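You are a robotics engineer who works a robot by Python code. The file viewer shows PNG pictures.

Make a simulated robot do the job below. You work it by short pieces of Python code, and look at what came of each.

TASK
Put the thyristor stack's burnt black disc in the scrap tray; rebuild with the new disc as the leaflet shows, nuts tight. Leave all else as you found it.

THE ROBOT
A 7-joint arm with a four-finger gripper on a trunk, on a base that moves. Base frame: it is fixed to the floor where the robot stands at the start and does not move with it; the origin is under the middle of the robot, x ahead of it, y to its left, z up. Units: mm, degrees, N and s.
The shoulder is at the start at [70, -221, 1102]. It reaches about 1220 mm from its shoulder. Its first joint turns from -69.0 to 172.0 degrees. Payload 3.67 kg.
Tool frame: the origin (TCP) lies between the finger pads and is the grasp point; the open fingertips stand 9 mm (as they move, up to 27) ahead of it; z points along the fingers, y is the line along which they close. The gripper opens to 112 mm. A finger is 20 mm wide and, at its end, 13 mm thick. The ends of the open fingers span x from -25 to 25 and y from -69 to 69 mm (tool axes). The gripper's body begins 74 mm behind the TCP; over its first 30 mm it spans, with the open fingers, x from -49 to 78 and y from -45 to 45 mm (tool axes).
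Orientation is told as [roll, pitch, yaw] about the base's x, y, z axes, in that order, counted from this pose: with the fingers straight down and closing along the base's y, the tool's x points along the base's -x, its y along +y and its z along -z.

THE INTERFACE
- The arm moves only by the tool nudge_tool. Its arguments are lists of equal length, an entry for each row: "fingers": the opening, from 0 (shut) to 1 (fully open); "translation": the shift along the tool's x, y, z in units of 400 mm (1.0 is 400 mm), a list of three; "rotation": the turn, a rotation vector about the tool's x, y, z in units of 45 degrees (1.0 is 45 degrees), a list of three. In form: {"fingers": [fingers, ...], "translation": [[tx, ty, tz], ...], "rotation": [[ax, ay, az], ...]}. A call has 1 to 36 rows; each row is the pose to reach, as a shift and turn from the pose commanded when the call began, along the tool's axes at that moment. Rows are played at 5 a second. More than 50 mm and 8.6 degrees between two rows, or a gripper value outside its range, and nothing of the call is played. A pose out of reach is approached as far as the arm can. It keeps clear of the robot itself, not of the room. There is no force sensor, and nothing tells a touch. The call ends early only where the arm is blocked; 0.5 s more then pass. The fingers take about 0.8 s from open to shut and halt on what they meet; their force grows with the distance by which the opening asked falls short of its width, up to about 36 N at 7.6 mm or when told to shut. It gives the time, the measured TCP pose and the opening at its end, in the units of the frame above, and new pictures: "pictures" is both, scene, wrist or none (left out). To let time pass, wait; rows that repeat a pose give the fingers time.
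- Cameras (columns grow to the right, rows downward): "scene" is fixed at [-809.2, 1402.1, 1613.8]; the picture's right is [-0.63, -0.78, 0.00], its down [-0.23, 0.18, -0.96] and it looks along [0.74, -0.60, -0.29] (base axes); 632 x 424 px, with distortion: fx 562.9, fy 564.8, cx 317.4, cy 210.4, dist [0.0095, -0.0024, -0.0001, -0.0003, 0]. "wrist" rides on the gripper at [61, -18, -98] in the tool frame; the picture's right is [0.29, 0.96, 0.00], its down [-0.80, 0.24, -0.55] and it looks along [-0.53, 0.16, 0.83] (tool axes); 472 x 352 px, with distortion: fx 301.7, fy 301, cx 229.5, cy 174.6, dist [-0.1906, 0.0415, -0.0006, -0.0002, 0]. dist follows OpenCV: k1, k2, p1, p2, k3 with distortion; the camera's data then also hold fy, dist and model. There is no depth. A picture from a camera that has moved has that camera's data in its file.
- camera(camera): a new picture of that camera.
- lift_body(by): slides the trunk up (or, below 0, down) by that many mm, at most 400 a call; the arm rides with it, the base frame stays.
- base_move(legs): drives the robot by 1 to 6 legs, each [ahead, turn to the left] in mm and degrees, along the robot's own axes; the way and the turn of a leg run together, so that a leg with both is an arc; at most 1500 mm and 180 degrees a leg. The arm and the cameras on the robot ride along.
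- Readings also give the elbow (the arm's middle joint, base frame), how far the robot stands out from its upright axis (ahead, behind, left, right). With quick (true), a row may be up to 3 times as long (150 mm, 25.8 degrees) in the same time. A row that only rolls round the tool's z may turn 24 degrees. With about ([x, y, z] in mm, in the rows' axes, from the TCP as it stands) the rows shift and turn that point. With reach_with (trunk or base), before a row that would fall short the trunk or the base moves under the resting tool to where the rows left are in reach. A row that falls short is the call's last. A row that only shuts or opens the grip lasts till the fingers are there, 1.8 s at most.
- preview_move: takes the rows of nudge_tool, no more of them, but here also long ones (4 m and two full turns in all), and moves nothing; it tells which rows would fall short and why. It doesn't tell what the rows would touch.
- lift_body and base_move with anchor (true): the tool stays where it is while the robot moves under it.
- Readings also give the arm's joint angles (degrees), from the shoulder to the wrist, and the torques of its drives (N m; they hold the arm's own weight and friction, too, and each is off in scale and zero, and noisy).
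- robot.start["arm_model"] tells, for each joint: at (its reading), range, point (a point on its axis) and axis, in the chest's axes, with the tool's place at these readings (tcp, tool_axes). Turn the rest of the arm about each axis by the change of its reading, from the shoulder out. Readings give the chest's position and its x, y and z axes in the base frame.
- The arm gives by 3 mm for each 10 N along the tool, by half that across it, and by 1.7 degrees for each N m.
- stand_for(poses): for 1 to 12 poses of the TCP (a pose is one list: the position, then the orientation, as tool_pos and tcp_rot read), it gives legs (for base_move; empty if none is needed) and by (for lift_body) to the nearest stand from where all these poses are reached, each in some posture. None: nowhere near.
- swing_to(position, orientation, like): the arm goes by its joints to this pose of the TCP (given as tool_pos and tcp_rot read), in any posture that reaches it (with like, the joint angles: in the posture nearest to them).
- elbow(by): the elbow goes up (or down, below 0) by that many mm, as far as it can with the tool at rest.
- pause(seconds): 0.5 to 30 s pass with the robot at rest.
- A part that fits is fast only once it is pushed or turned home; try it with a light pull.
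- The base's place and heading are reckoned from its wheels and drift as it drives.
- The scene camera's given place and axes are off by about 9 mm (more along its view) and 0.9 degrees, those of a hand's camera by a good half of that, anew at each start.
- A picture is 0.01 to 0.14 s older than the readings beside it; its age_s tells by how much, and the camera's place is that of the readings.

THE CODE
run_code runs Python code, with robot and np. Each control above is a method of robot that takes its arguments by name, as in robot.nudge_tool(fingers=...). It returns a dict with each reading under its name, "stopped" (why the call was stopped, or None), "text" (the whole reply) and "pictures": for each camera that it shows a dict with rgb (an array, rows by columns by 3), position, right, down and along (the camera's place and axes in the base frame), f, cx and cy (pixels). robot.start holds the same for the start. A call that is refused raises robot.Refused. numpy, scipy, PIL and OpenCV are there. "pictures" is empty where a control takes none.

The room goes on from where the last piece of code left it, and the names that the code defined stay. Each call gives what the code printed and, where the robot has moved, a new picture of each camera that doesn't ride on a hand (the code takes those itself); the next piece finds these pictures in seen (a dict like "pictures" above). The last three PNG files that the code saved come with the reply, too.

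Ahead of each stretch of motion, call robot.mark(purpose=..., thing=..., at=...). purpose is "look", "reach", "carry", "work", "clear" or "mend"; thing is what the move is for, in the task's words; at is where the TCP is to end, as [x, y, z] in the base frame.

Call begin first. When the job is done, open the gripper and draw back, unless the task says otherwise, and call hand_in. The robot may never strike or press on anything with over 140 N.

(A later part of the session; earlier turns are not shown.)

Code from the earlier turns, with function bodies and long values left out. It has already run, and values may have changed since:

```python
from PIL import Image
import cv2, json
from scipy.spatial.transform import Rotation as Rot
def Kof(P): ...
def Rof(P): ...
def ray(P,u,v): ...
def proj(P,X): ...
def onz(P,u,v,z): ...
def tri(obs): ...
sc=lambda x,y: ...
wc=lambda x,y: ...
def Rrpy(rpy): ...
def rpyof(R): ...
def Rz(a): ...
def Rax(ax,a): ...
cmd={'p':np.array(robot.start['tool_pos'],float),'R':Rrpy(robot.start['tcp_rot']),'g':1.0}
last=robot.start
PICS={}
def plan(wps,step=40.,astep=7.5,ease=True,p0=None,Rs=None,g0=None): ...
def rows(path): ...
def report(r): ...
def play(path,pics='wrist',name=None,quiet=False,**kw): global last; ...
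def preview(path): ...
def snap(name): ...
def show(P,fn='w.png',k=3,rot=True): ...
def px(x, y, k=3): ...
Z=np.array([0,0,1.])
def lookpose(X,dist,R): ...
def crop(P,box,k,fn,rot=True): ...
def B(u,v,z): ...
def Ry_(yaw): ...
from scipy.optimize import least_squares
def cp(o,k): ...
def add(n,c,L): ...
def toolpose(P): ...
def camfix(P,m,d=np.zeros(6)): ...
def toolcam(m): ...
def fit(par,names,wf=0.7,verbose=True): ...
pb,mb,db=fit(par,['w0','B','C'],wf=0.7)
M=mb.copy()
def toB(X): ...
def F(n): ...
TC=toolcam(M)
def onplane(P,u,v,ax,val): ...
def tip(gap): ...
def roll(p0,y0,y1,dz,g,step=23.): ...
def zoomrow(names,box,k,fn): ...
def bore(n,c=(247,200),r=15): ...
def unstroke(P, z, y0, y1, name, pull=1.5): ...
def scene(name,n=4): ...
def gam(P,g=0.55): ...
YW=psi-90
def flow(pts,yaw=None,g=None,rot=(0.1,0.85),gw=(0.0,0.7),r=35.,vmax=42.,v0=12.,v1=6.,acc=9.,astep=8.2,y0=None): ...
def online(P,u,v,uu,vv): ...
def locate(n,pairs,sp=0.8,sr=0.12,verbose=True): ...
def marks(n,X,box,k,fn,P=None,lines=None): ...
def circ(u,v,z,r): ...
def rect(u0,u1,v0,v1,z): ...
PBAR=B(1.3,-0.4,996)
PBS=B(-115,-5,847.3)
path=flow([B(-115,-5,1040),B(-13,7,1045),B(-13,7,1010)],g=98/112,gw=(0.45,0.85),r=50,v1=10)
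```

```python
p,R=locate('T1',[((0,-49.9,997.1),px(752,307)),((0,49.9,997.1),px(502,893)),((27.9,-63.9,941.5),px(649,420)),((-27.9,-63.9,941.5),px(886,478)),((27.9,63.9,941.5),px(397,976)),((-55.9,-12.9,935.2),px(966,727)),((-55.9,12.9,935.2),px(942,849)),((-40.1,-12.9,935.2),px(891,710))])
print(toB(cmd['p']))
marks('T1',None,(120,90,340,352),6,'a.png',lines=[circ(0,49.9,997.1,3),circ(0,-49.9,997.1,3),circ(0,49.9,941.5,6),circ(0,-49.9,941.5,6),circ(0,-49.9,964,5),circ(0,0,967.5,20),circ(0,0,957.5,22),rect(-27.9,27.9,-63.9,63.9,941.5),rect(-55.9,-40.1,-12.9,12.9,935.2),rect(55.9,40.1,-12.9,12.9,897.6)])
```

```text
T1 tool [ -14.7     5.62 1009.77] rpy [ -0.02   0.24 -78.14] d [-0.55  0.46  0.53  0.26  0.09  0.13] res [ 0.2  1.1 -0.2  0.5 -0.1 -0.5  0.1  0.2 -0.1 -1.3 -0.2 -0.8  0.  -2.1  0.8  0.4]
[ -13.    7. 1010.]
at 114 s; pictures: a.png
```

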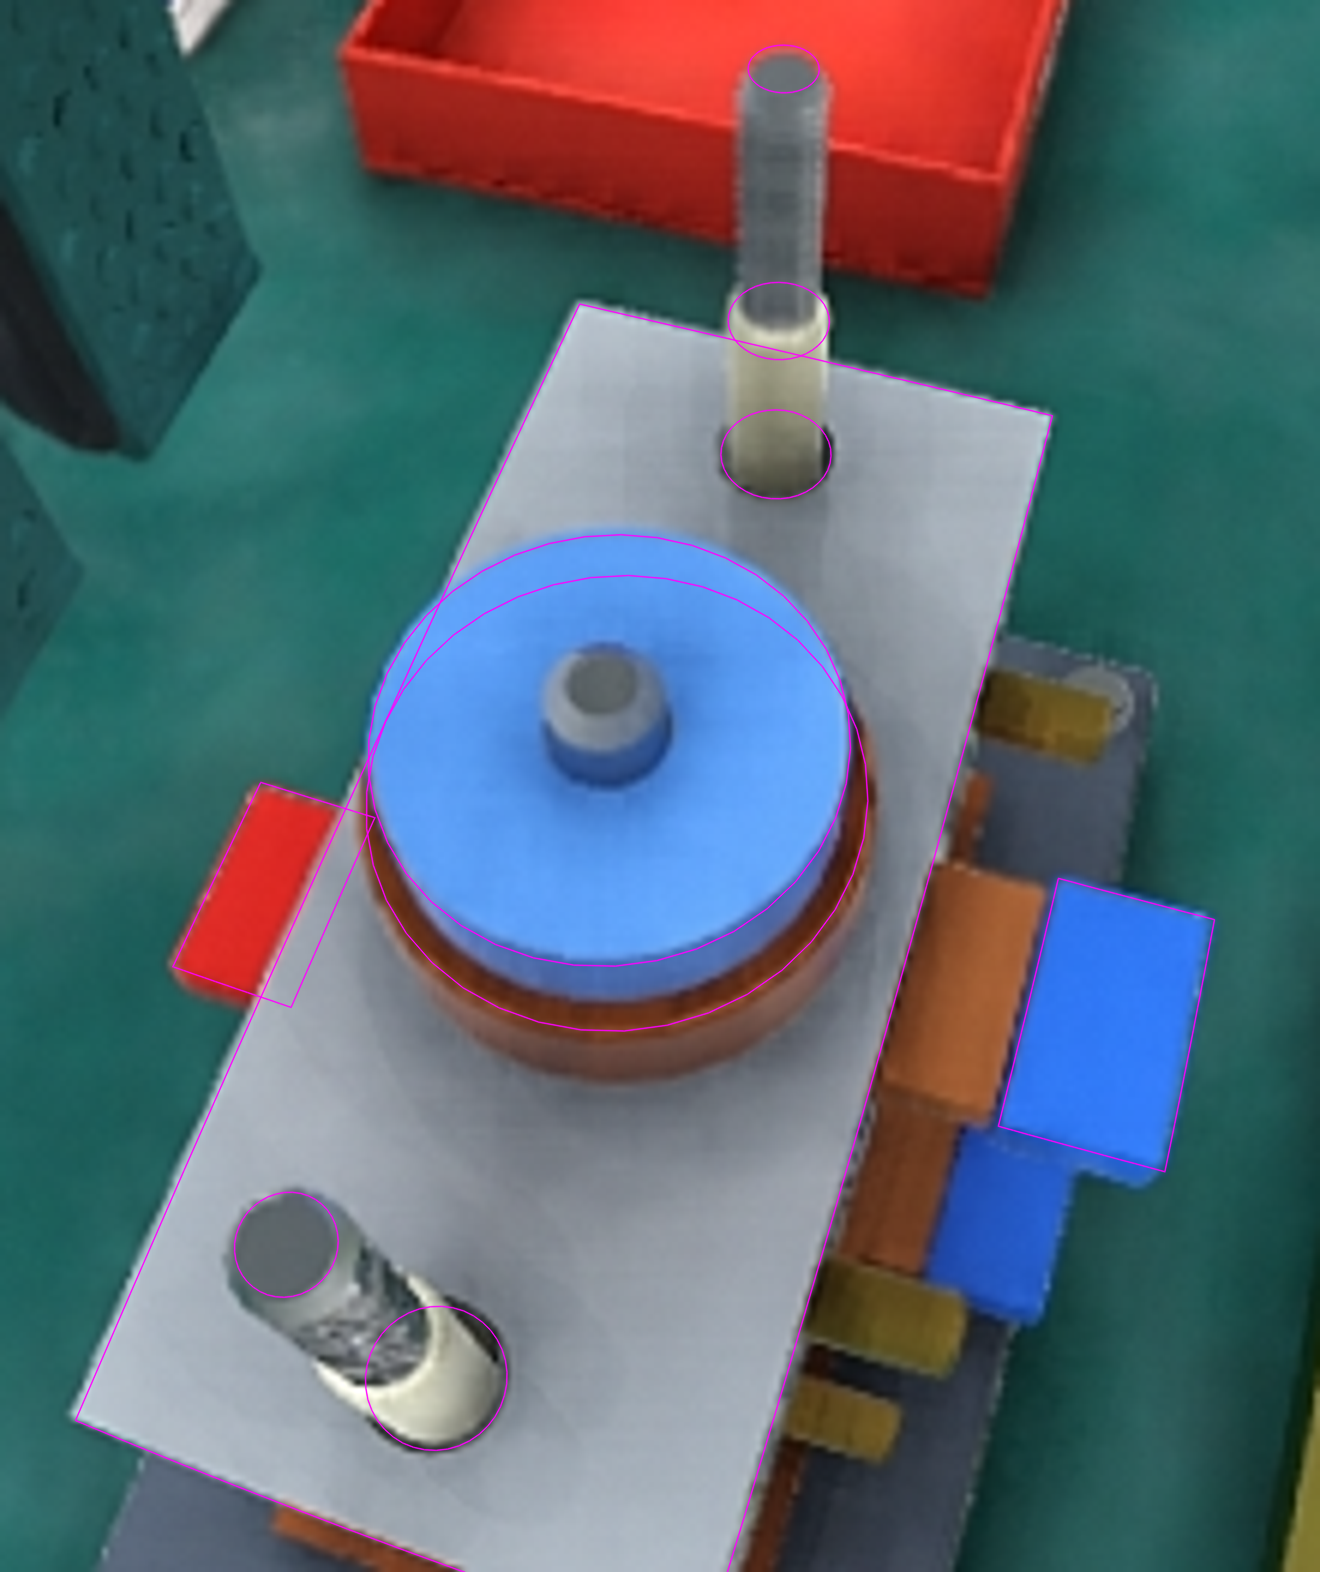

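```python
PC3=B(-12.6,1.0,943)
path=flow([B(-12.6,1.0,985),PC3],r=15,vmax=22,v1=7)
play(path+[(PC3,cmd['R'],0.0)],name='T2')
PC3S=B(-75,215,841)
robot.mark(purpose='carry',thing='top cooler with the brown piece and washers',at=PC3S.tolist())
play(plan([(PC3+Z*4,None,None,4),(PC3+Z*12,None,None,8)]),name='T3')
show(PICS['T2'],'a.png',2); show(PICS['T3'])
```

```text
t 116.2 pos [674.4, 306.6, 944.2] rot [-0.1, 0.1, -78.4] gap 84.1 err [-1.92 -0.43  1.2 ] stopped None
   q [105.1, -2.9, 78.9, 81.5, 107.0, 80.8, -20.0] tq [44.51, 3.74, 14.89, -2.16, 0.27, -0.31, 0.09]
t 117.2 pos [674.6, 306.4, 956.0] rot [-0.2, 0.2, -78.4] gap 84.1 err [-1.72 -0.63  1.  ] stopped None
   q [105.7, -2.9, 79.5, 81.2, 107.7, 81.6, -20.3] tq [46.85, 5.86, 17.74, -3.9, -0.1, -0.04, 0.2]
at 117 s; pictures: scene, a.png, w.png
```

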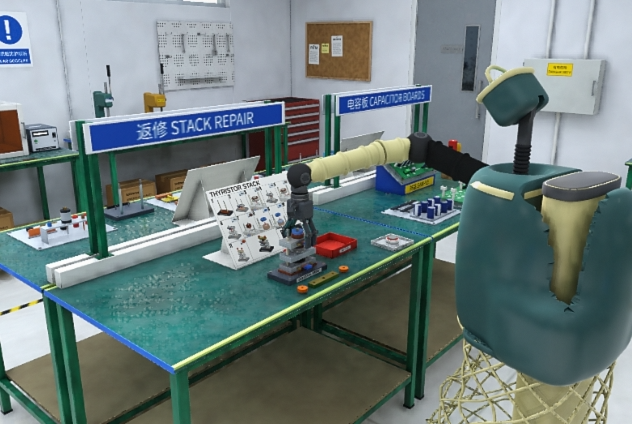

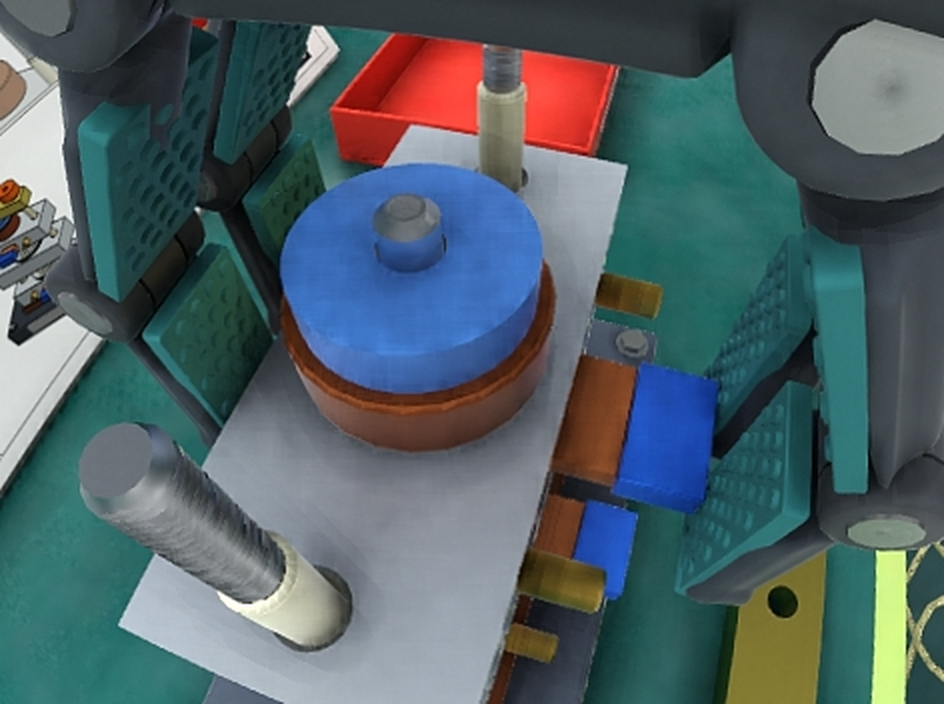

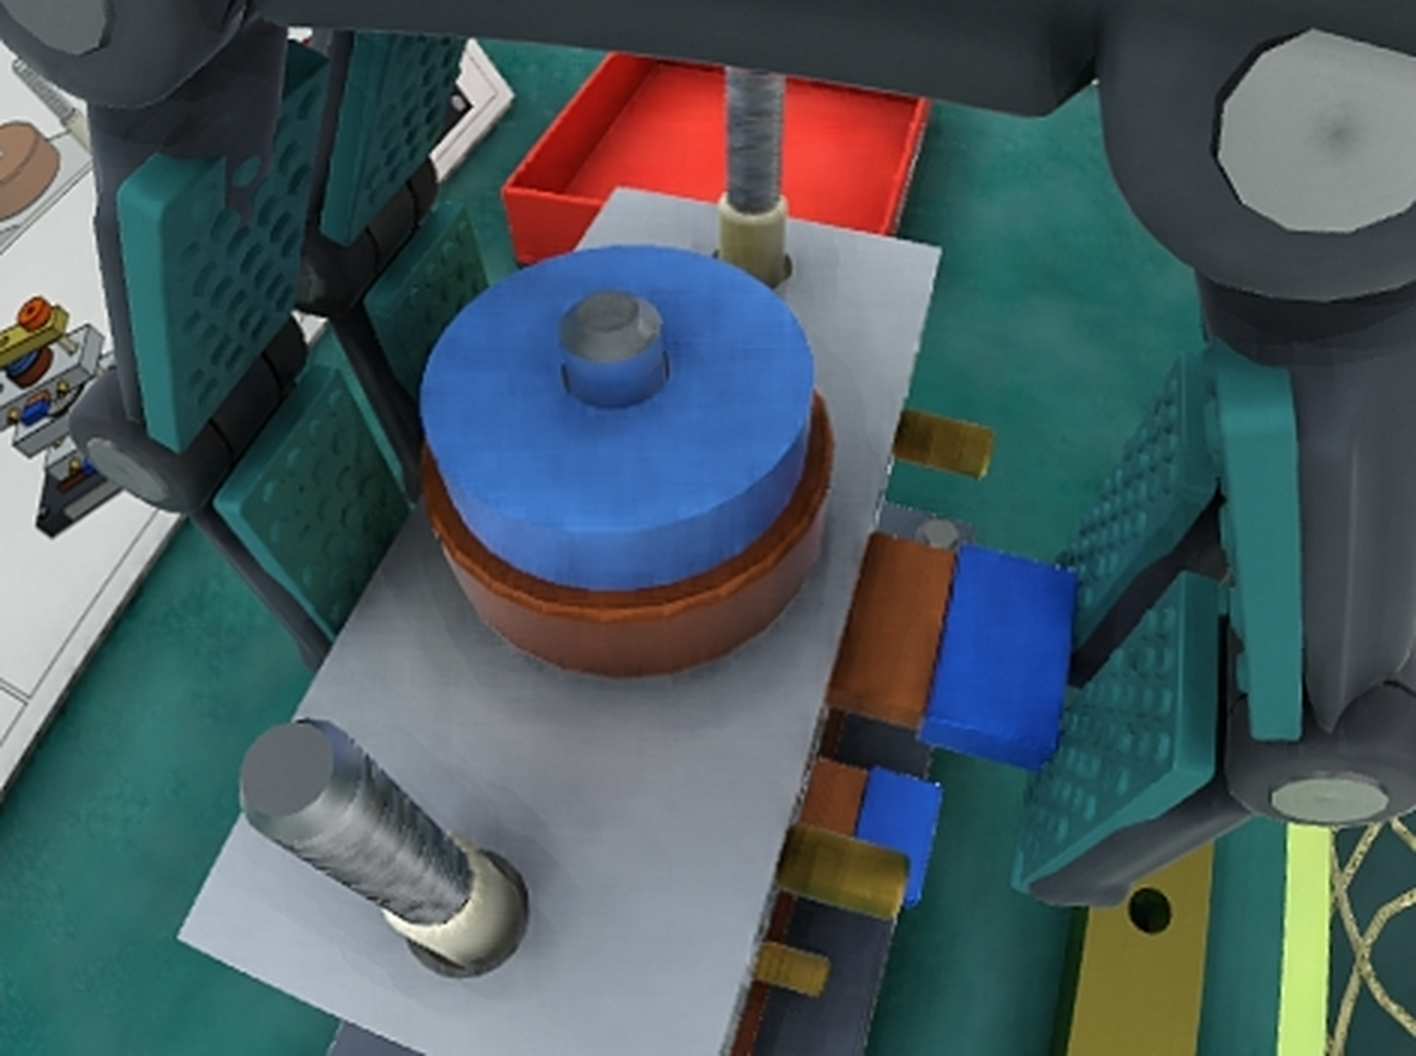

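```python
play(flow([PC3+Z*86],vmax=20,v0=10,v1=12),name='T4')
PC3S=B(-75,215,841)
path=flow([PC3+Z*104,B(-75,215,1040),B(-75,215,848)],r=60,vmax=36,v0=10,v1=7,acc=6)+[(B(-75,215,843.5),Ry_(YW),0),(PC3S,Ry_(YW),0)]
play(path,name='T5'); show(PICS['T4'],'a.png'); show(PICS['T5'])
```

```text
t 118.6 pos [676.8, 306.9, 1030.4] rot [0.0, 0.0, -78.4] gap 84.1 err [ 0.48 -0.13  1.4 ] stopped None
   q [109.8, -2.8, 82.7, 79.2, 111.0, 86.0, -21.6] tq [45.29, 7.03, 15.71, -5.74, -0.05, 0.02, -0.08]
t 121.8 pos [572.5, 497.3, 1002.5] rot [0.3, 0.2, -78.8] gap 84.1 err [  0.52  -6.71 161.5 ] stopped None
   q [102.6, -23.4, 91.2, 64.6, 101.8, 91.2, -12.9] tq [41.31, 8.09, 15.75, -2.87, -0.15, 0.01, 0.11]
at 122 s; pictures: scene, a.png, w.png
```

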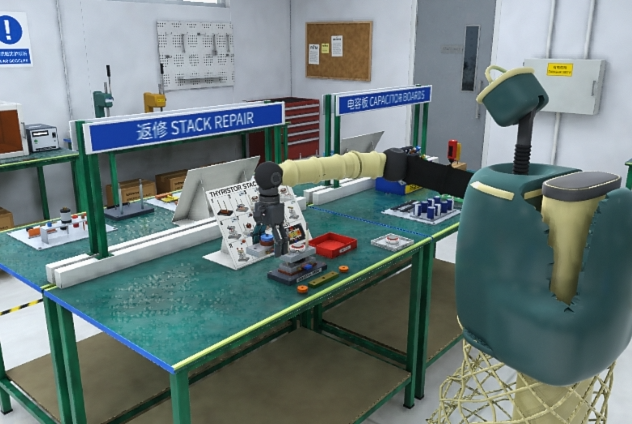

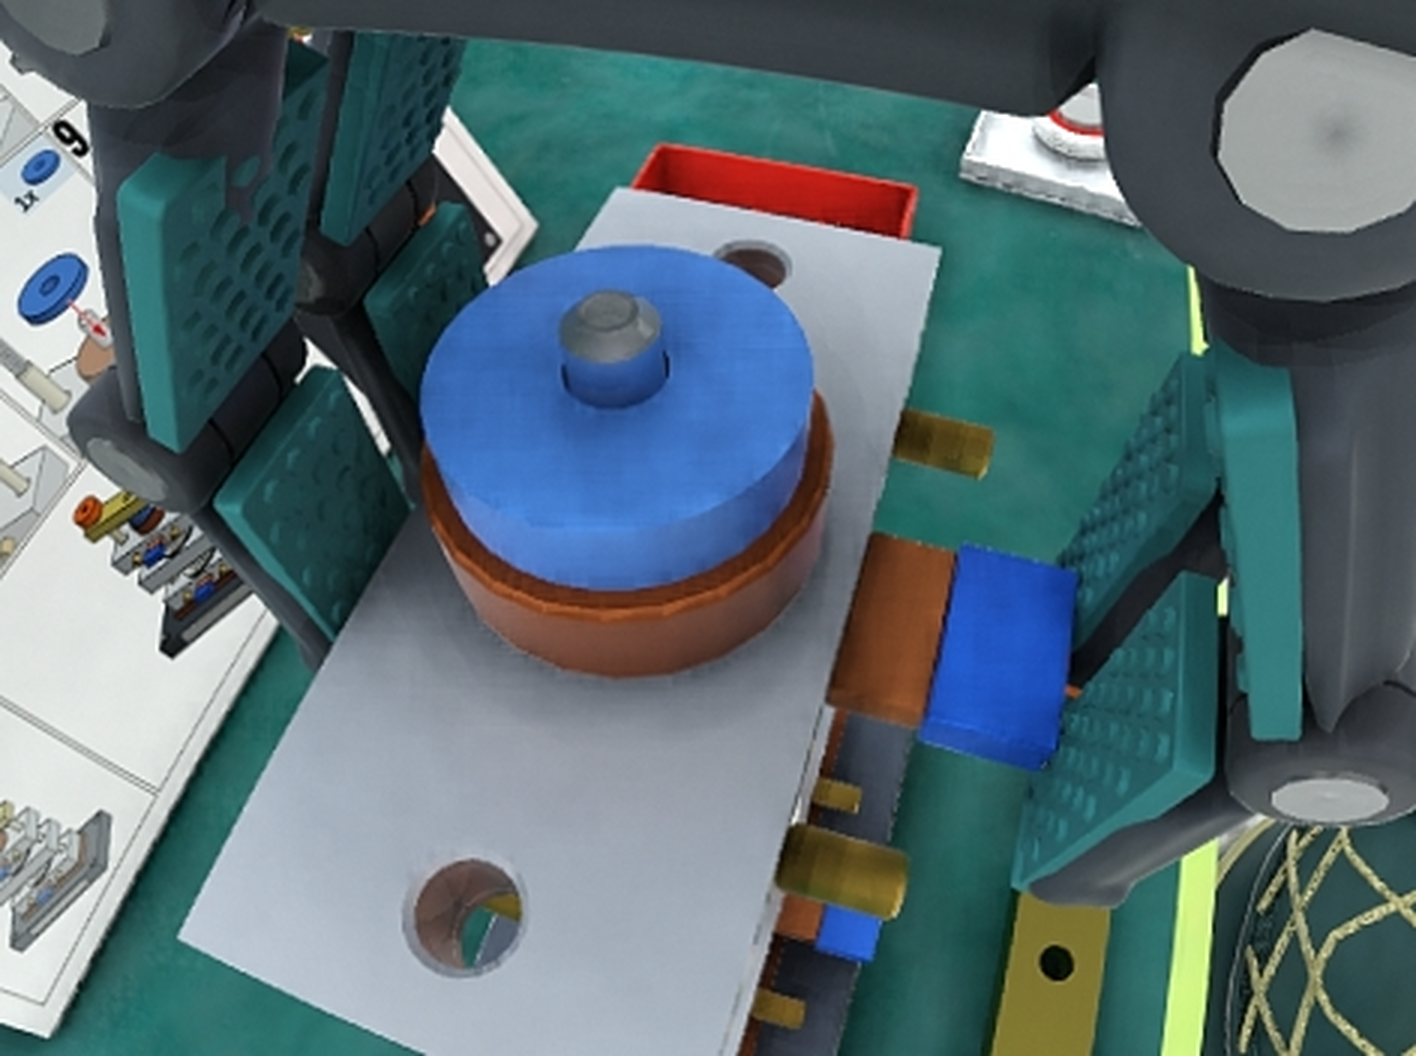

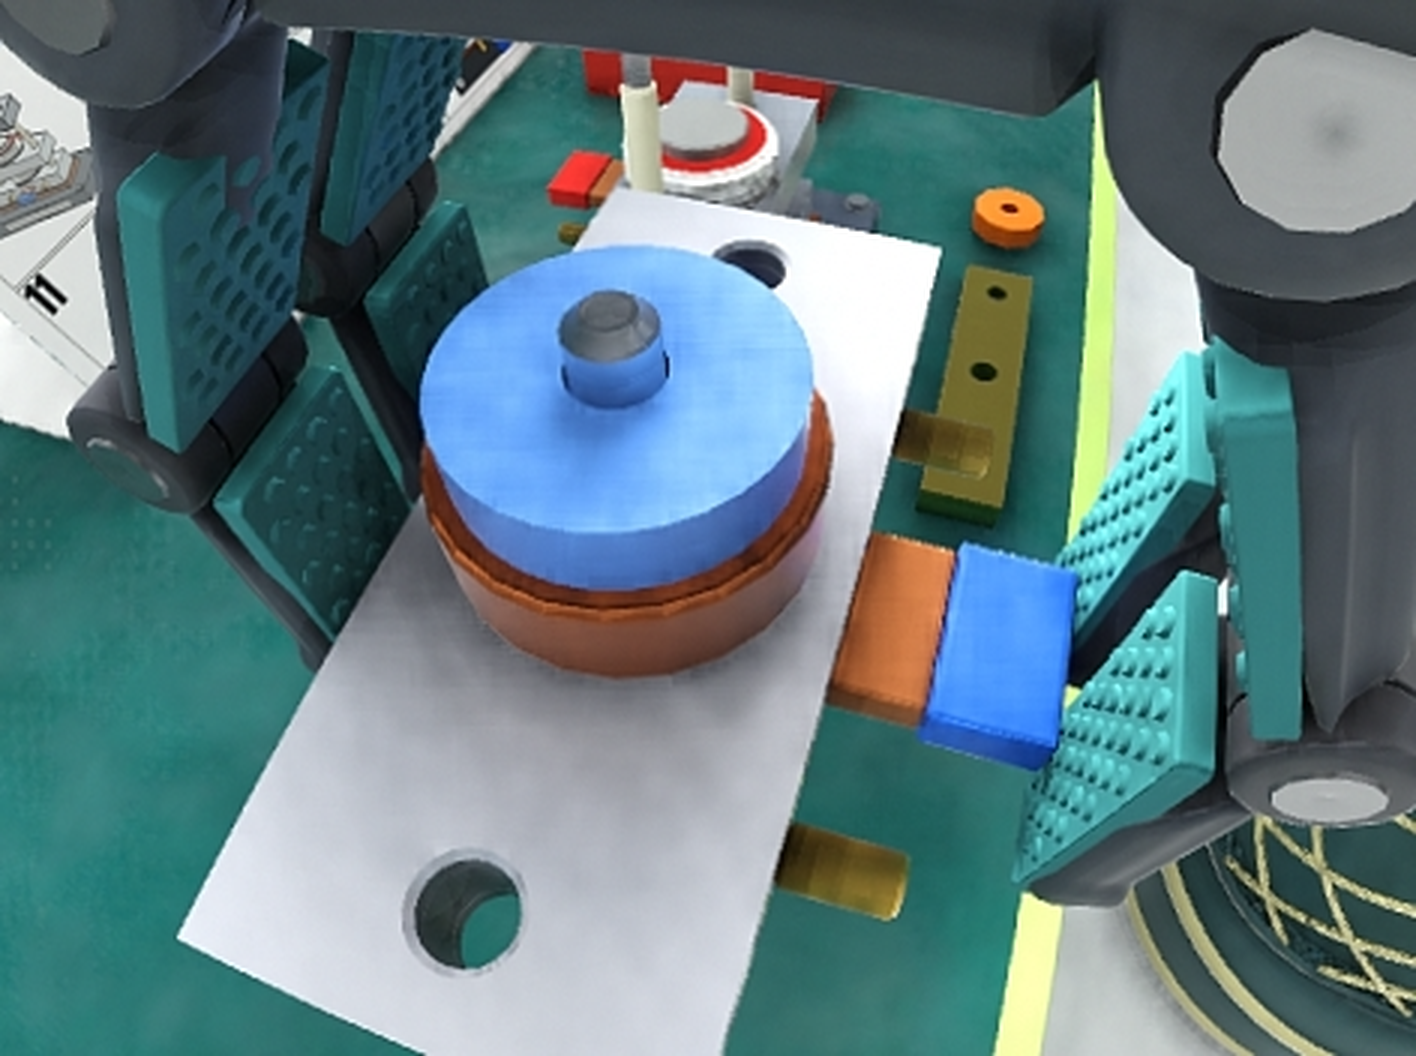

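```python
print(last['text'])
tp,tR=toolpose(PICS['T5']); print(tp,rpyof(tR),toB(tp))
print([toB(p[0]).round(0).tolist() for p in path])
cmd['p']=(tp+np.array(last['tool_pos']))/2+np.array([0.8,0,-0.3]); cmd['R']=Rot.from_matrix([tR,Rrpy(last['tcp_rot'])]).mean().as_matrix()
for u,v in [(-75,215),(-75,205),(-70,190),(-85,200),(-20,185)]:
    print(u,v,end=' '); preview(plan([(B(u,v,980),Ry_(YW),None),(B(u,v,841),None,None)]))
```

```text
clock: 121.8
tool_pos: [572.5, 497.3, 1002.5]
tcp_rot: [0.3, 0.2, -78.8]
finger_gap: 84.1
joint angles: [102.6, -23.4, 91.2, 64.6, 101.8, 91.2, -12.9]
joint torques: [41.31, 8.09, 15.75, -2.87, -0.15, 0.01, 0.11]
elbow: [521.2, 18.3, 1202.1]
out of reach, approached as far as the arm can: row 9 (row 9: joint 2 at its end (1 is at the shoulder); short by 13.0 mm and 0.0 degrees)
joints allow a turn about the tool's z of: [180.0, -160.0]
trunk travel left (down, up): [-550.0, 290.0]
robot x, y, heading: [-1.1, -1.1, 0.0]
stands out: [640.0, 280.0, 580.0, 309.0]
chest position: [-0.4, -0.1, 1102.5]
chest axes: [[1.0, 0.0, -0.0003], [0.0, 1.0, -0.0003], [0.0003, 0.0003, 1.0]]
[ 573.15  498.85 1001.35] [  0.33   0.15 -78.89] [ -74.9   209.71 1001.35]
[[-13.0, 4.0, 1040.0], [-19.0, 21.0, 1045.0], [-25.0, 45.0, 1045.0], [-34.0, 73.0, 1045.0], [-43.0, 107.0, 1044.0], [-53.0, 141.0, 1042.0], [-63.0, 175.0, 1040.0], [-72.0, 203.0, 1022.0], [-75.0, 215.0, 989.0], [-75.0, 215.0, 954.0], [-75.0, 215.0, 921.0], [-75.0, 215.0, 894.0], [-75.0, 215.0, 873.0], [-75.0, 215.0, 858.0], [-75.0, 215.0, 848.0], [-75.0, 215.0, 844.0], [-75.0, 215.0, 841.0]]
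-75 215 would fall short: row 1, 2, 3, 4, 5 (row 1: joint 2 at its end (1 is at the shoulder); short by 18.0 mm and 1.0 degrees; no clear posture reaches the last pose from here; it does with the tool turned by [8.0, 13.0, 0.0] degrees about the base axes; with reach_with the robot looks for a place from which the rows are in reach)
-75 205 every row is in reach
-70 190 every row is in reach
-85 200 every row is in reach
-20 185 every row is in reach
at 122 s; pictures: scene
```

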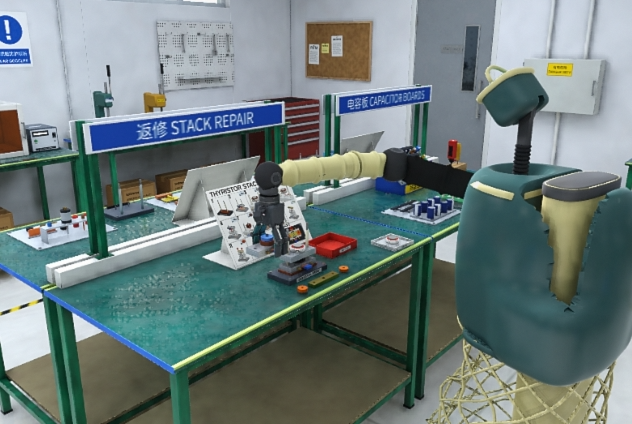

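```python
_play=play
def play(path,pics='wrist',name=None,quiet=False,**kw):
    for i in range(0,len(path),36):
        r=_play(path[i:i+36],pics if i+36>=len(path) else None,name,quiet or i+36<len(path),**kw)
        if 'out of reach' in r['text'] or 'short' in r['text']:
            print(r['text']); raise RuntimeError('short')
    return r
PC3S=B(-55,188,841)
robot.mark(purpose='carry',thing='top cooler with the brown piece and washers',at=PC3S.tolist())
path=[(p,Ry_(YW),g) for p,R,g in flow([B(-55,188,950),B(-55,188,866)],r=30,vmax=32,v0=12,v1=12,acc=6)]
preview(path); play(path,name='T6'); tp,tR=toolpose(PICS['T6']); print(toB(tp),rpyof(tR),rpyof(cmd['R'])); show(PICS['T6'],k=2)
```

```text
every row is in reach
t 123.6 pos [597.5, 480.0, 864.6] rot [-0.2, -0.1, -78.2] gap 84.1 err [ 0.48 -1.61 -1.4 ] stopped None
   q [94.2, -21.8, 83.4, 66.1, 97.1, 84.3, -14.4] tq [42.49, 3.15, 16.15, -0.62, -0.12, -0.2, 0.15]
[-55.08 187.45 864.85] [ -0.11  -0.17 -78.33] [  0.     0.   -78.35]
at 124 s; pictures: scene, w.png
```

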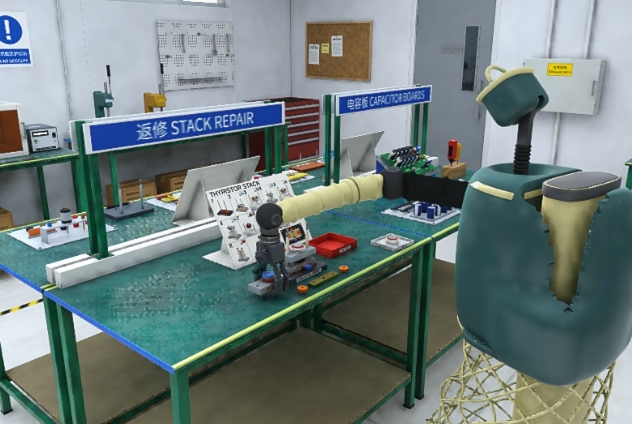

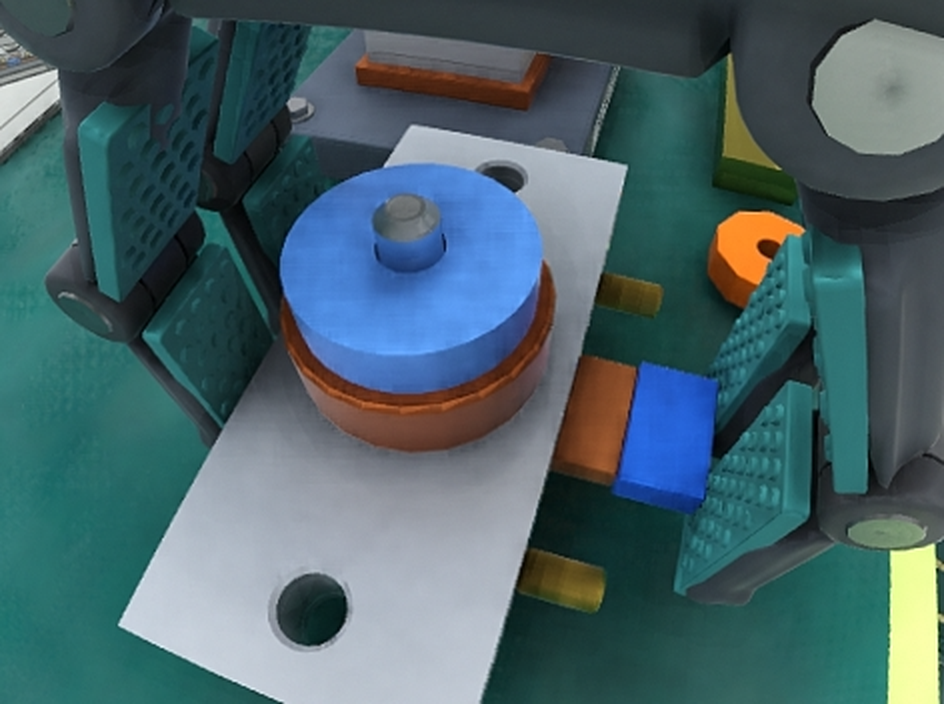

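```python
PC3S=B(-55,188,841.5)
play([(B(-55,188,z),Ry_(YW),0) for z in (855,847,843.5,841.5)],name='T7')
play([(PC3S,Ry_(YW),98/112)],name='T8')
robot.mark(purpose='reach',thing='middle cooler',at=B(14,7,909).tolist())
path=flow([B(-52,182,1035),B(14,7,1045),B(14,7,985)],r=55,v1=12); preview(path)
play(path,name='M1'); show(PICS['T8'],'a.png',2); show(PICS['M1'])
```

```text
t 124.8 pos [598.2, 481.3, 841.7] rot [-0.2, -0.1, -78.2] gap 84.1 err [ 1.18 -0.31  0.2 ] stopped None
   q [92.7, -22.1, 82.0, 65.6, 96.2, 83.0, -14.6] tq [43.04, 1.13, 17.23, -0.97, -0.2, 0.05, 0.06]
t 126.0 pos [598.4, 481.4, 840.7] rot [-0.3, -0.1, -78.2] gap 97.5 err [ 1.38 -0.21 -0.8 ] stopped None
   q [92.7, -22.2, 82.1, 65.4, 96.3, 83.1, -14.7] tq [40.13, 1.87, 13.77, -0.58, -0.13, 0.18, 0.09]
every row is in reach
t 129.1 pos [702.5, 319.5, 985.2] rot [-0.3, -0.1, -78.2] gap 97.5 err [1.34 1.22 0.2 ] stopped None
   q [100.0, -4.4, 89.2, 74.8, 100.2, 91.3, -22.5] tq [45.87, 5.27, 15.29, -1.21, -0.16, 0.06, 0.27]
at 129 s; pictures: scene, a.png, w.png
```

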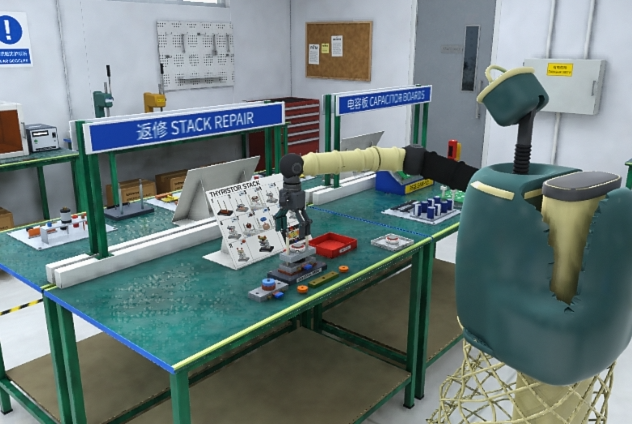

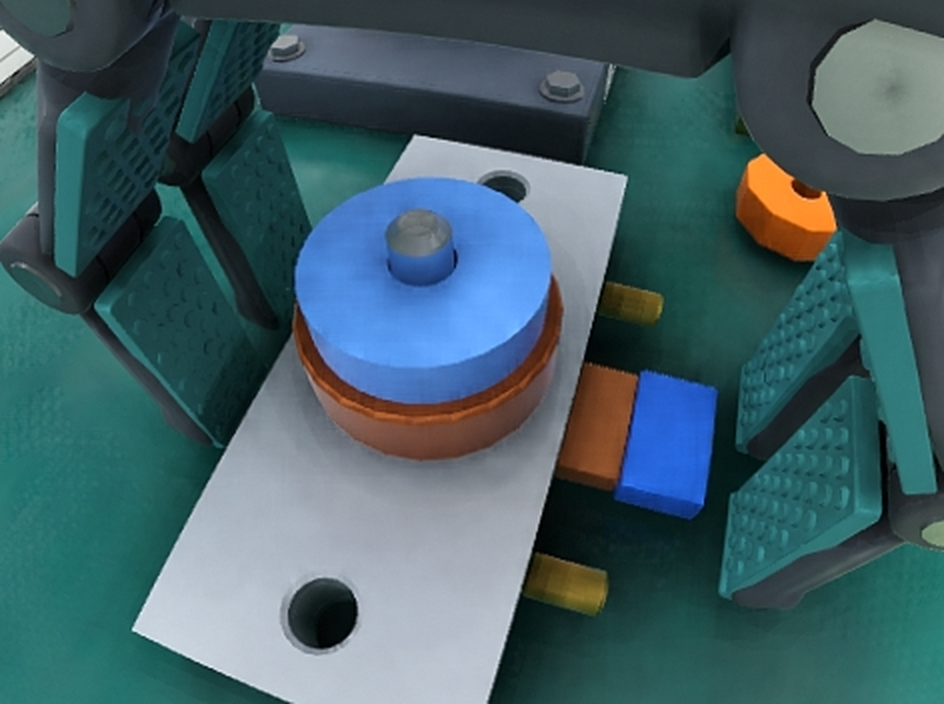

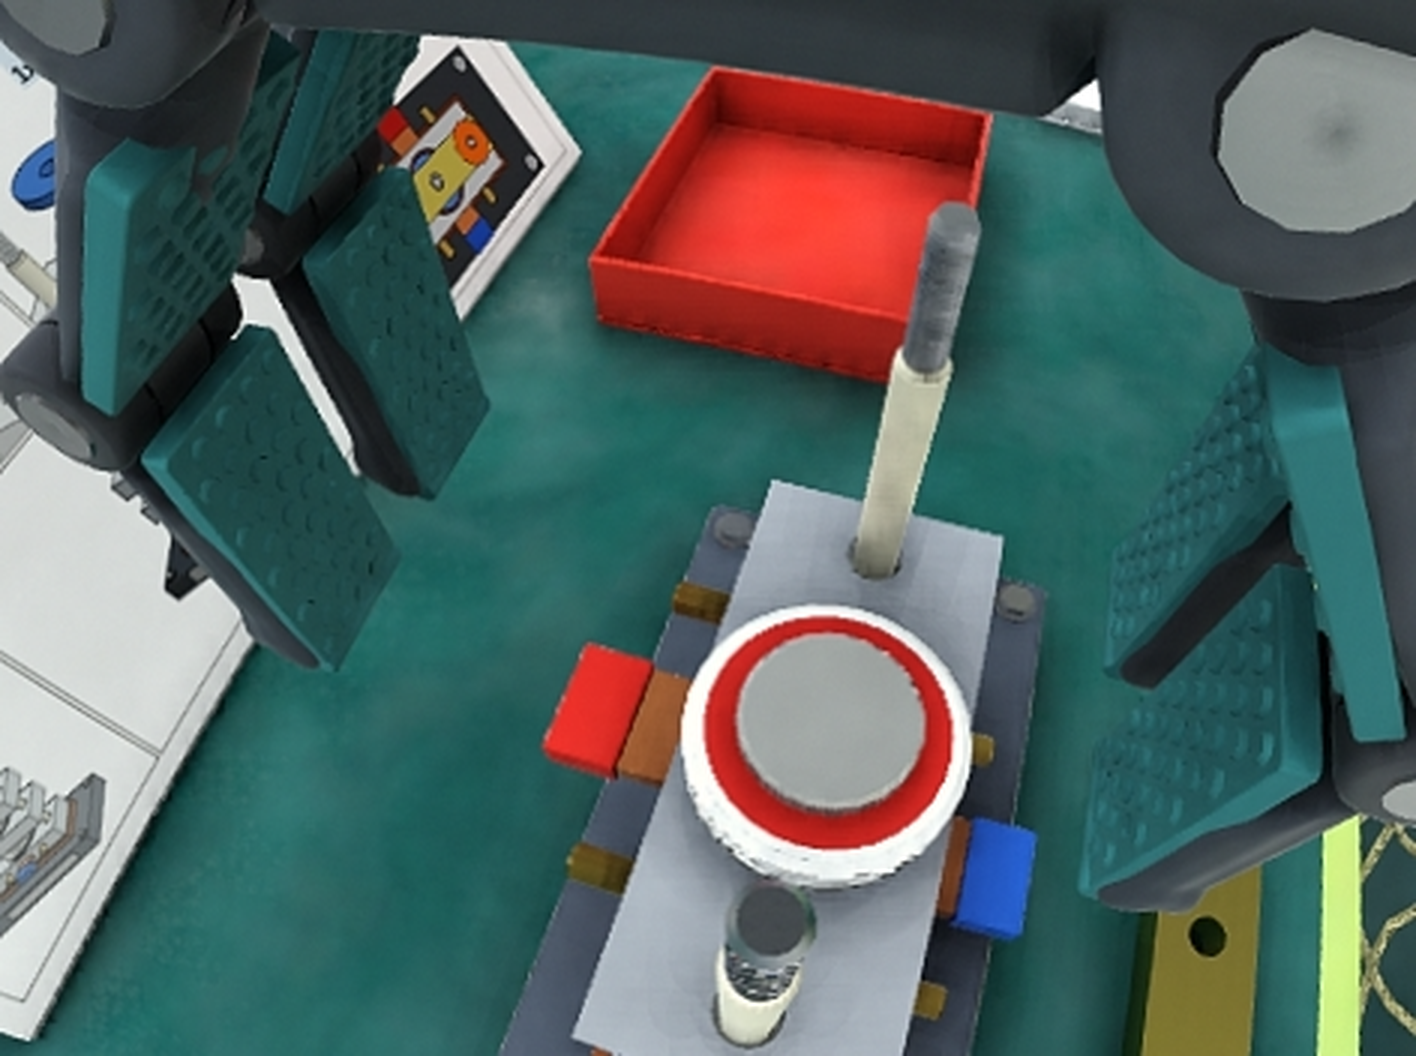

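```python
def partpose(pairs,x0,Rb,prior=None,verbose=True):
    """pose of a part in the tool frame. pairs: (part point (u,v,z), rawpx); x0: guess of origin; Rb: nominal tool<-part"""
    X=np.array([a for a,b in pairs],float); uv=np.array([b for a,b in pairs])
    def f(d):
        R=Rot.from_rotvec(np.radians(d[3:])).as_matrix()@Rb
        return np.r_[((proj(TC,X@R.T+x0+d[:3])-uv)/0.35).ravel(),d[3:]/(prior or 3.)]
    s=least_squares(f,np.zeros(6),loss='soft_l1'); d=s.x
    if verbose: print('origin',x0+d[:3],'rot',d[3:],'res',(s.fun[:-3]*.35).round(1))
    return x0+d[:3],Rot.from_rotvec(np.radians(d[3:])).as_matrix()@Rb
Rtp=np.array([[0,1.,0],[1,0,0],[0,0,-1]])  # tool<-bench at yaw YW
p2=lambda x,y:px(x,y,2)
partpose([((27.9,-63.9,0),px(618,187)),((-27.9,-63.9,0),px(941,247)),((27.9,63.9,0),px(178,937)),((0,50,0),px(466,912)),((-55.9,-12.9,-6.3),px(1078,574)),((-40.1,-12.9,-6.3),px(961,545))],np.array([0,14,2.]),Rtp)
partpose([((27.9,-63.9,0),p2(415,135)),((-27.9,-63.9,0),p2(627,175)),((27.9,63.9,0),p2(132,630)),((0,50,0),p2(320,614)),((-55.9,-12.9,-6.3),p2(718,389)),((-40.1,-12.9,-6.3),p2(643,370))],np.array([0,14,2.]),Rtp)
locate('T8',[((45,89.7,841.2),p2(286,43)),((-45,89.7,841.2),p2(563,81))])
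p,R=locate('M1',[((0,-49.9,997.1),px(955,213)),((0,49.9,997.1),px(771,917)),((27.9,-63.9,904),px(772,479)),((-27.9,-63.9,904),px(1003,537)),((27.9,63.9,904),px(574,1036)),((55.9,-12.9,897.6),px(587,644)),((55.9,12.9,897.6),px(543,745)),((45,-89.7,841.2),px(734,528)),((-45,-89.7,841.2),px(1017,600))])
print(toB(cmd['p']))
marks('M1',None,(170,140,360,352),6,'a.png',lines=[circ(0,49.9,997.1,3),circ(0,0,925,17),circ(0,0,920,27),circ(0,0,920,23),circ(0,0,905,27),rect(-27.9,27.9,-63.9,63.9,904),rect(55.9,40.1,-12.9,12.9,897.6)])
show(PICS['T7'],'b.png',2)
```

```text
origin [-1.25 13.82  0.84] rot [-0.59 -0.21  0.36] res [ 0.1  0.2 -0.  -1.  -0.2 -0.   0.2 -0.   0.1 -0.  -0.2  0.4]
origin [-1.24 13.06  3.62] rot [-0.14 -0.05  0.19] res [ 0.1  0.1 -0.3 -0.3 -0.1 -0.3  0.1  0.4 -0.2 -0.   0.4  0.1]
T8 tool [-53.87 188.78 841.99] rpy [ -0.28  -0.24 -78.24] d [ 0.69  0.02  2.05 -0.04  0.03  0.06] res [ 0.1 -0.2 -0.   0.3]
M1 tool [ 15.2    7.86 985.24] rpy [ -0.16  -0.13 -78.18] d [-0.24  0.01  0.67 -0.03  0.03  0.17] res [ 0.1 -0.  -0.   0.1 -0.2 -0.4  0.1  0.   0.  -0.5 -0.1  0.2  0.2 -1.  -0.1  0.8  0.   0.9]
[ 14.   7. 985.]
at 129 s; pictures: a.png, b.png
```

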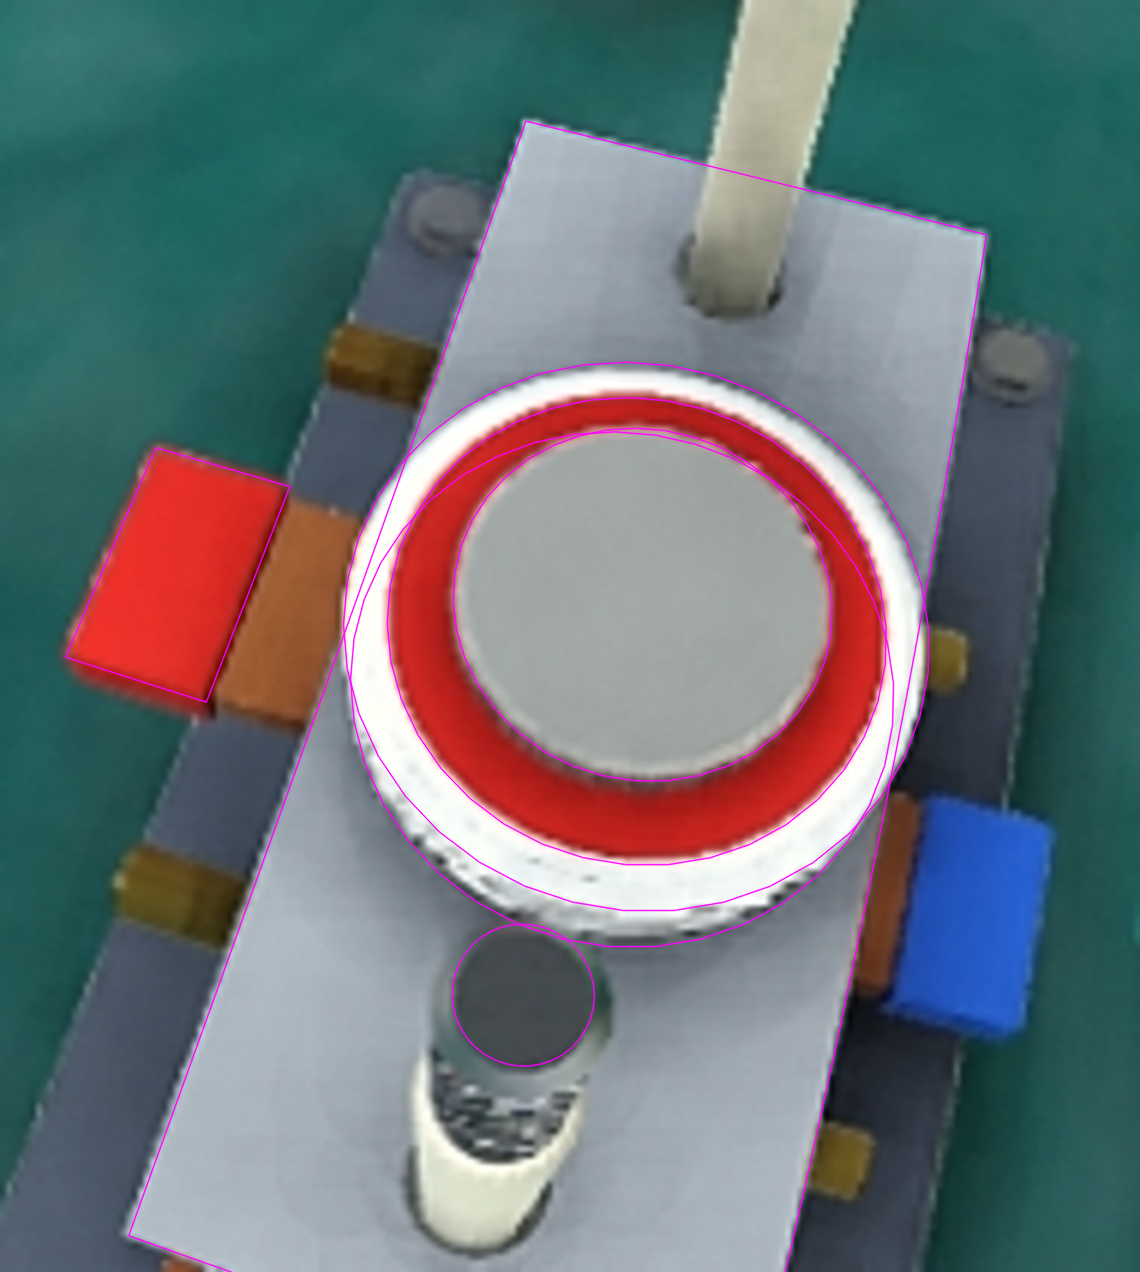

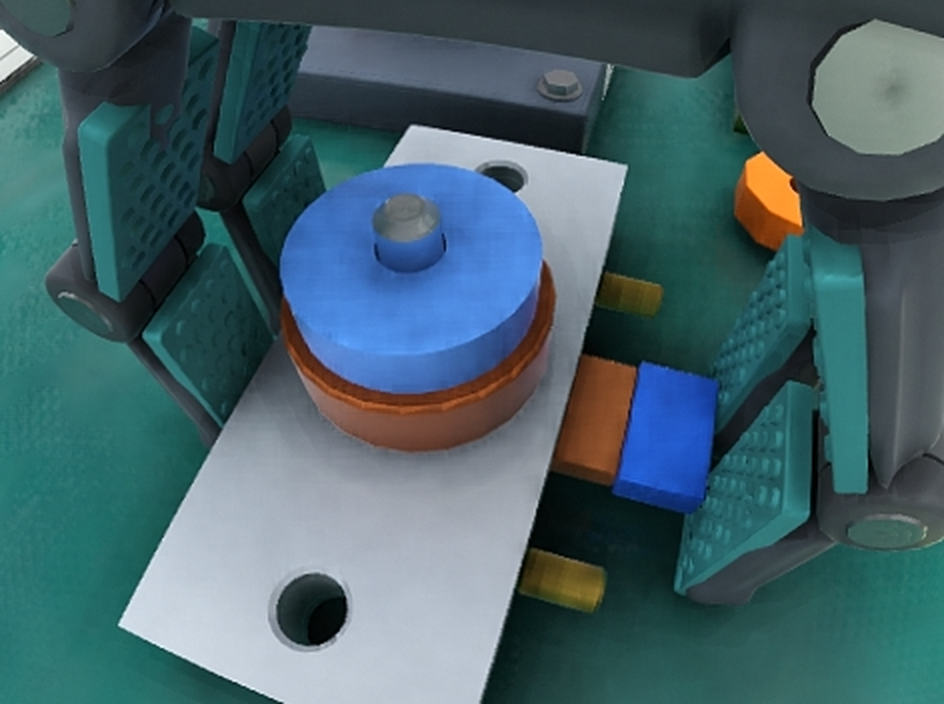

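```python
ZB=818.7
PC2=B(12.9,6.3,908.6)
play(flow([PC2],vmax=20,v0=12,v1=4,acc=5),name='M2')
print(toB(toolpose(PICS['M2'])[0]),rpyof(toolpose(PICS['M2'])[1]))
show(PICS['M2']); s=scene('m2'); crop(gam(s),(265,190,335,290),12,'a.png',rot=False)
```

```text
t 130.7 pos [700.7, 317.4, 907.7] rot [-0.2, -0.1, -78.2] gap 97.5 err [ 0.47  0.03 -0.9 ] stopped None
   q [96.0, -4.2, 85.6, 76.4, 97.1, 86.9, -21.6] tq [46.11, 2.92, 15.89, -0.52, -0.01, -0.04, 0.13]
[ 13.79   7.28 907.33] [ -0.18  -0.17 -78.39]
at 131 s; pictures: scene, w.png, a.png
```

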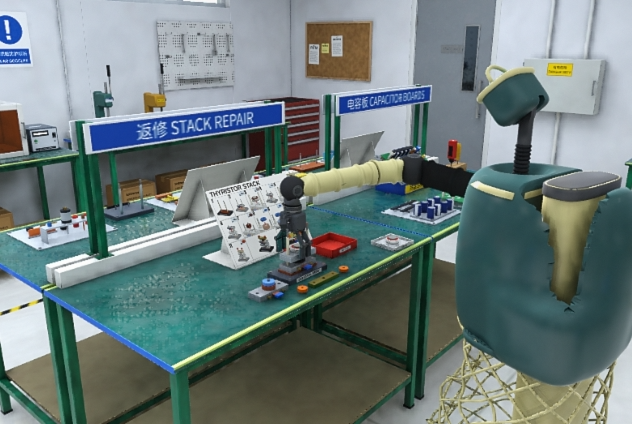

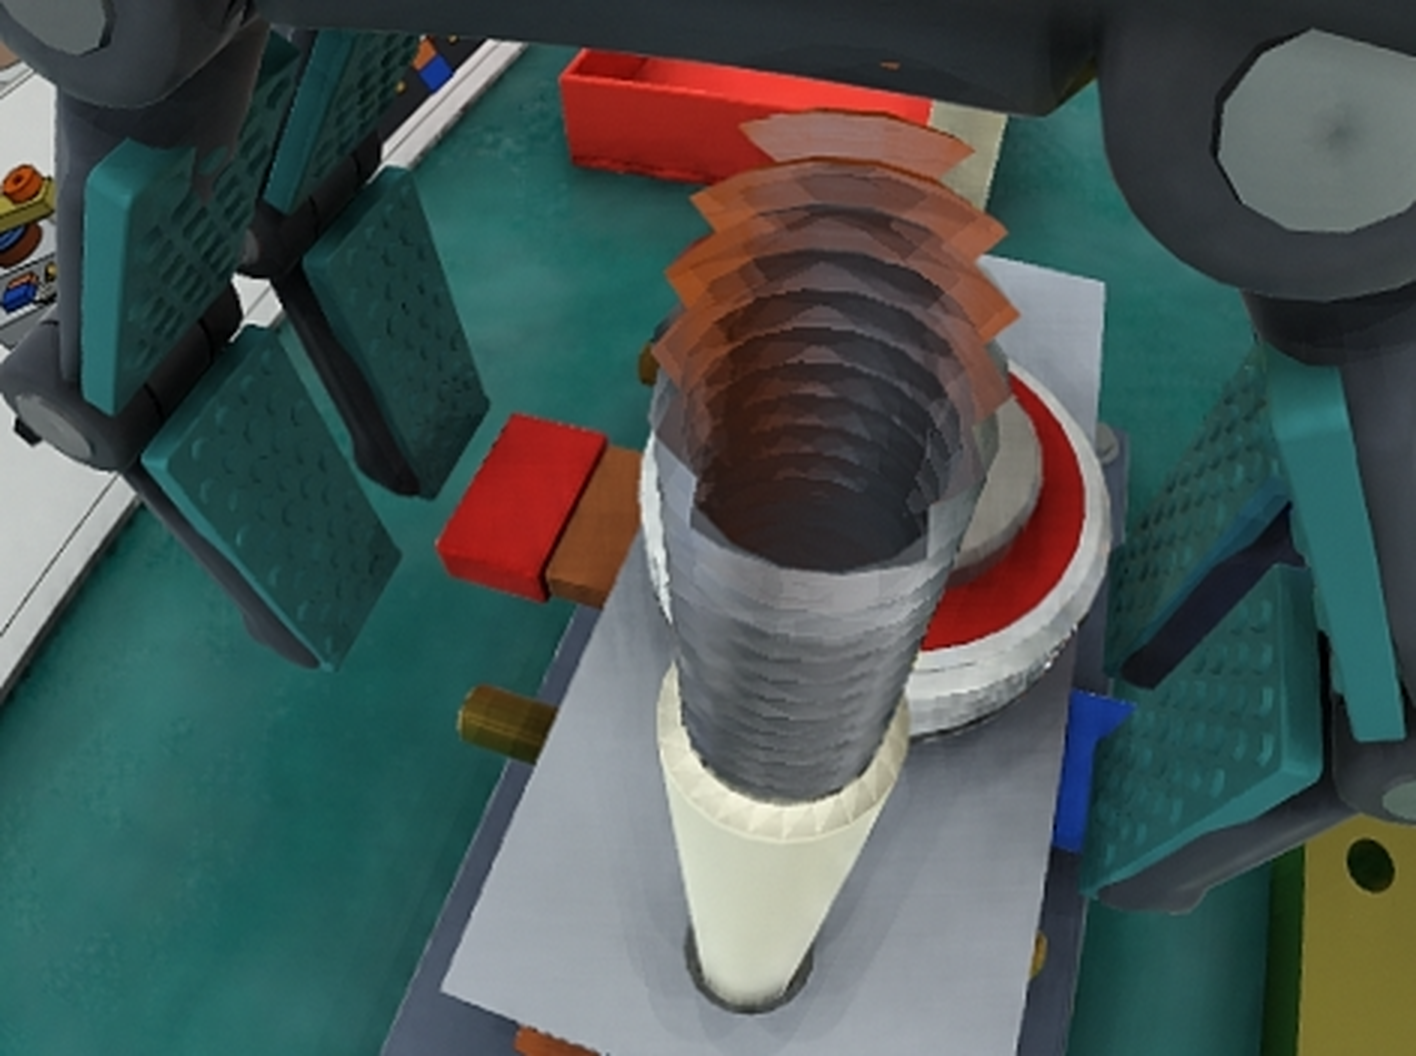

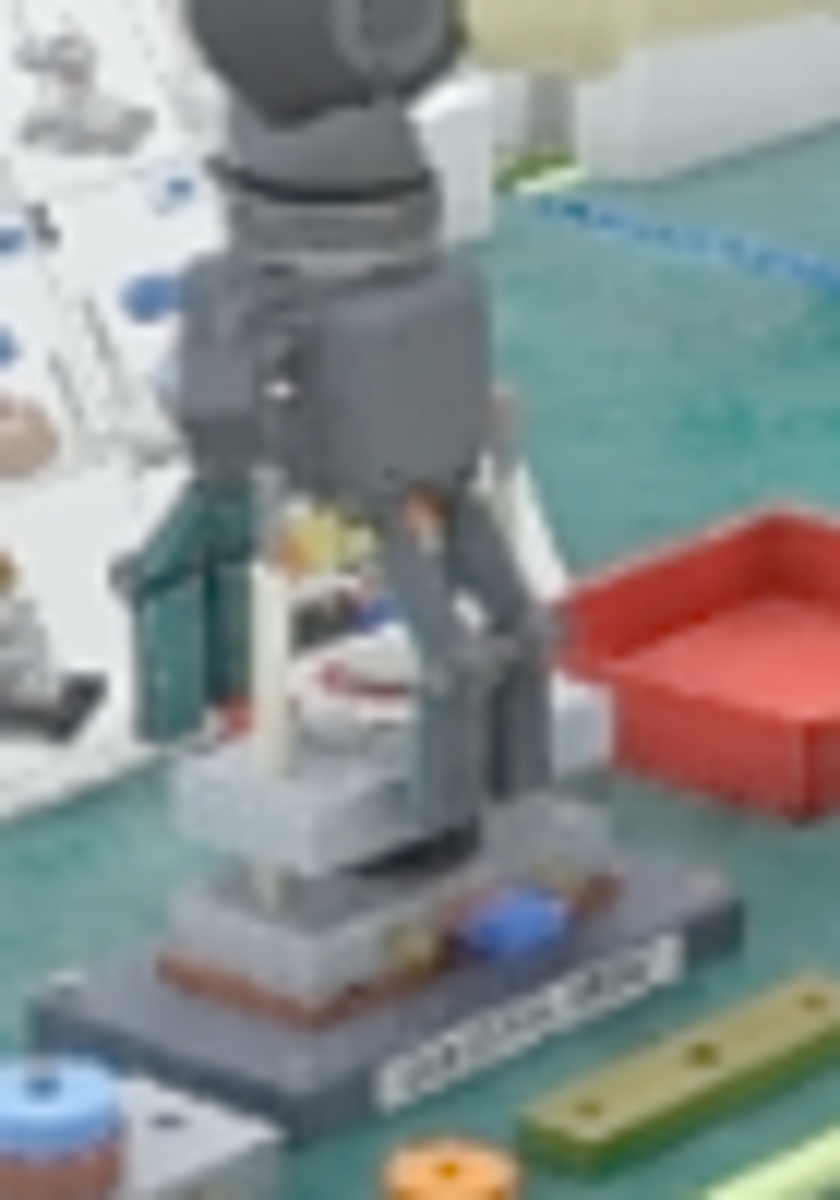

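```python
play([(PC2,cmd['R'],0.0)],name='M3')
PC2S=B(-90,-225,843)
robot.mark(purpose='carry',thing='middle cooler with the good disc',at=PC2S.tolist())
play(plan([(PC2+Z*4,None,None,4),(PC2+Z*12,None,None,8),(PC2+Z*26,None,None,14)]),name='M4')
show(PICS['M3'],'a.png',2); show(PICS['M4'])
```

```text
t 131.7 pos [701.1, 316.8, 907.2] rot [0.1, -0.2, -78.3] gap 84.1 err [ 0.87 -0.57 -1.4 ] stopped None
   q [96.1, -4.1, 85.5, 76.7, 96.9, 86.8, -21.3] tq [44.7, -0.9, 15.77, -0.36, 0.52, -0.1, 0.14]
t 132.9 pos [699.7, 318.3, 934.8] rot [0.1, -0.2, -78.3] gap 84.1 err [-0.53  0.93  0.2 ] stopped None
   q [97.3, -4.1, 87.2, 76.3, 97.7, 88.6, -21.6] tq [47.61, 0.29, 18.43, -1.23, 0.07, -0.46, 0.12]
at 133 s; pictures: scene, a.png, w.png
```

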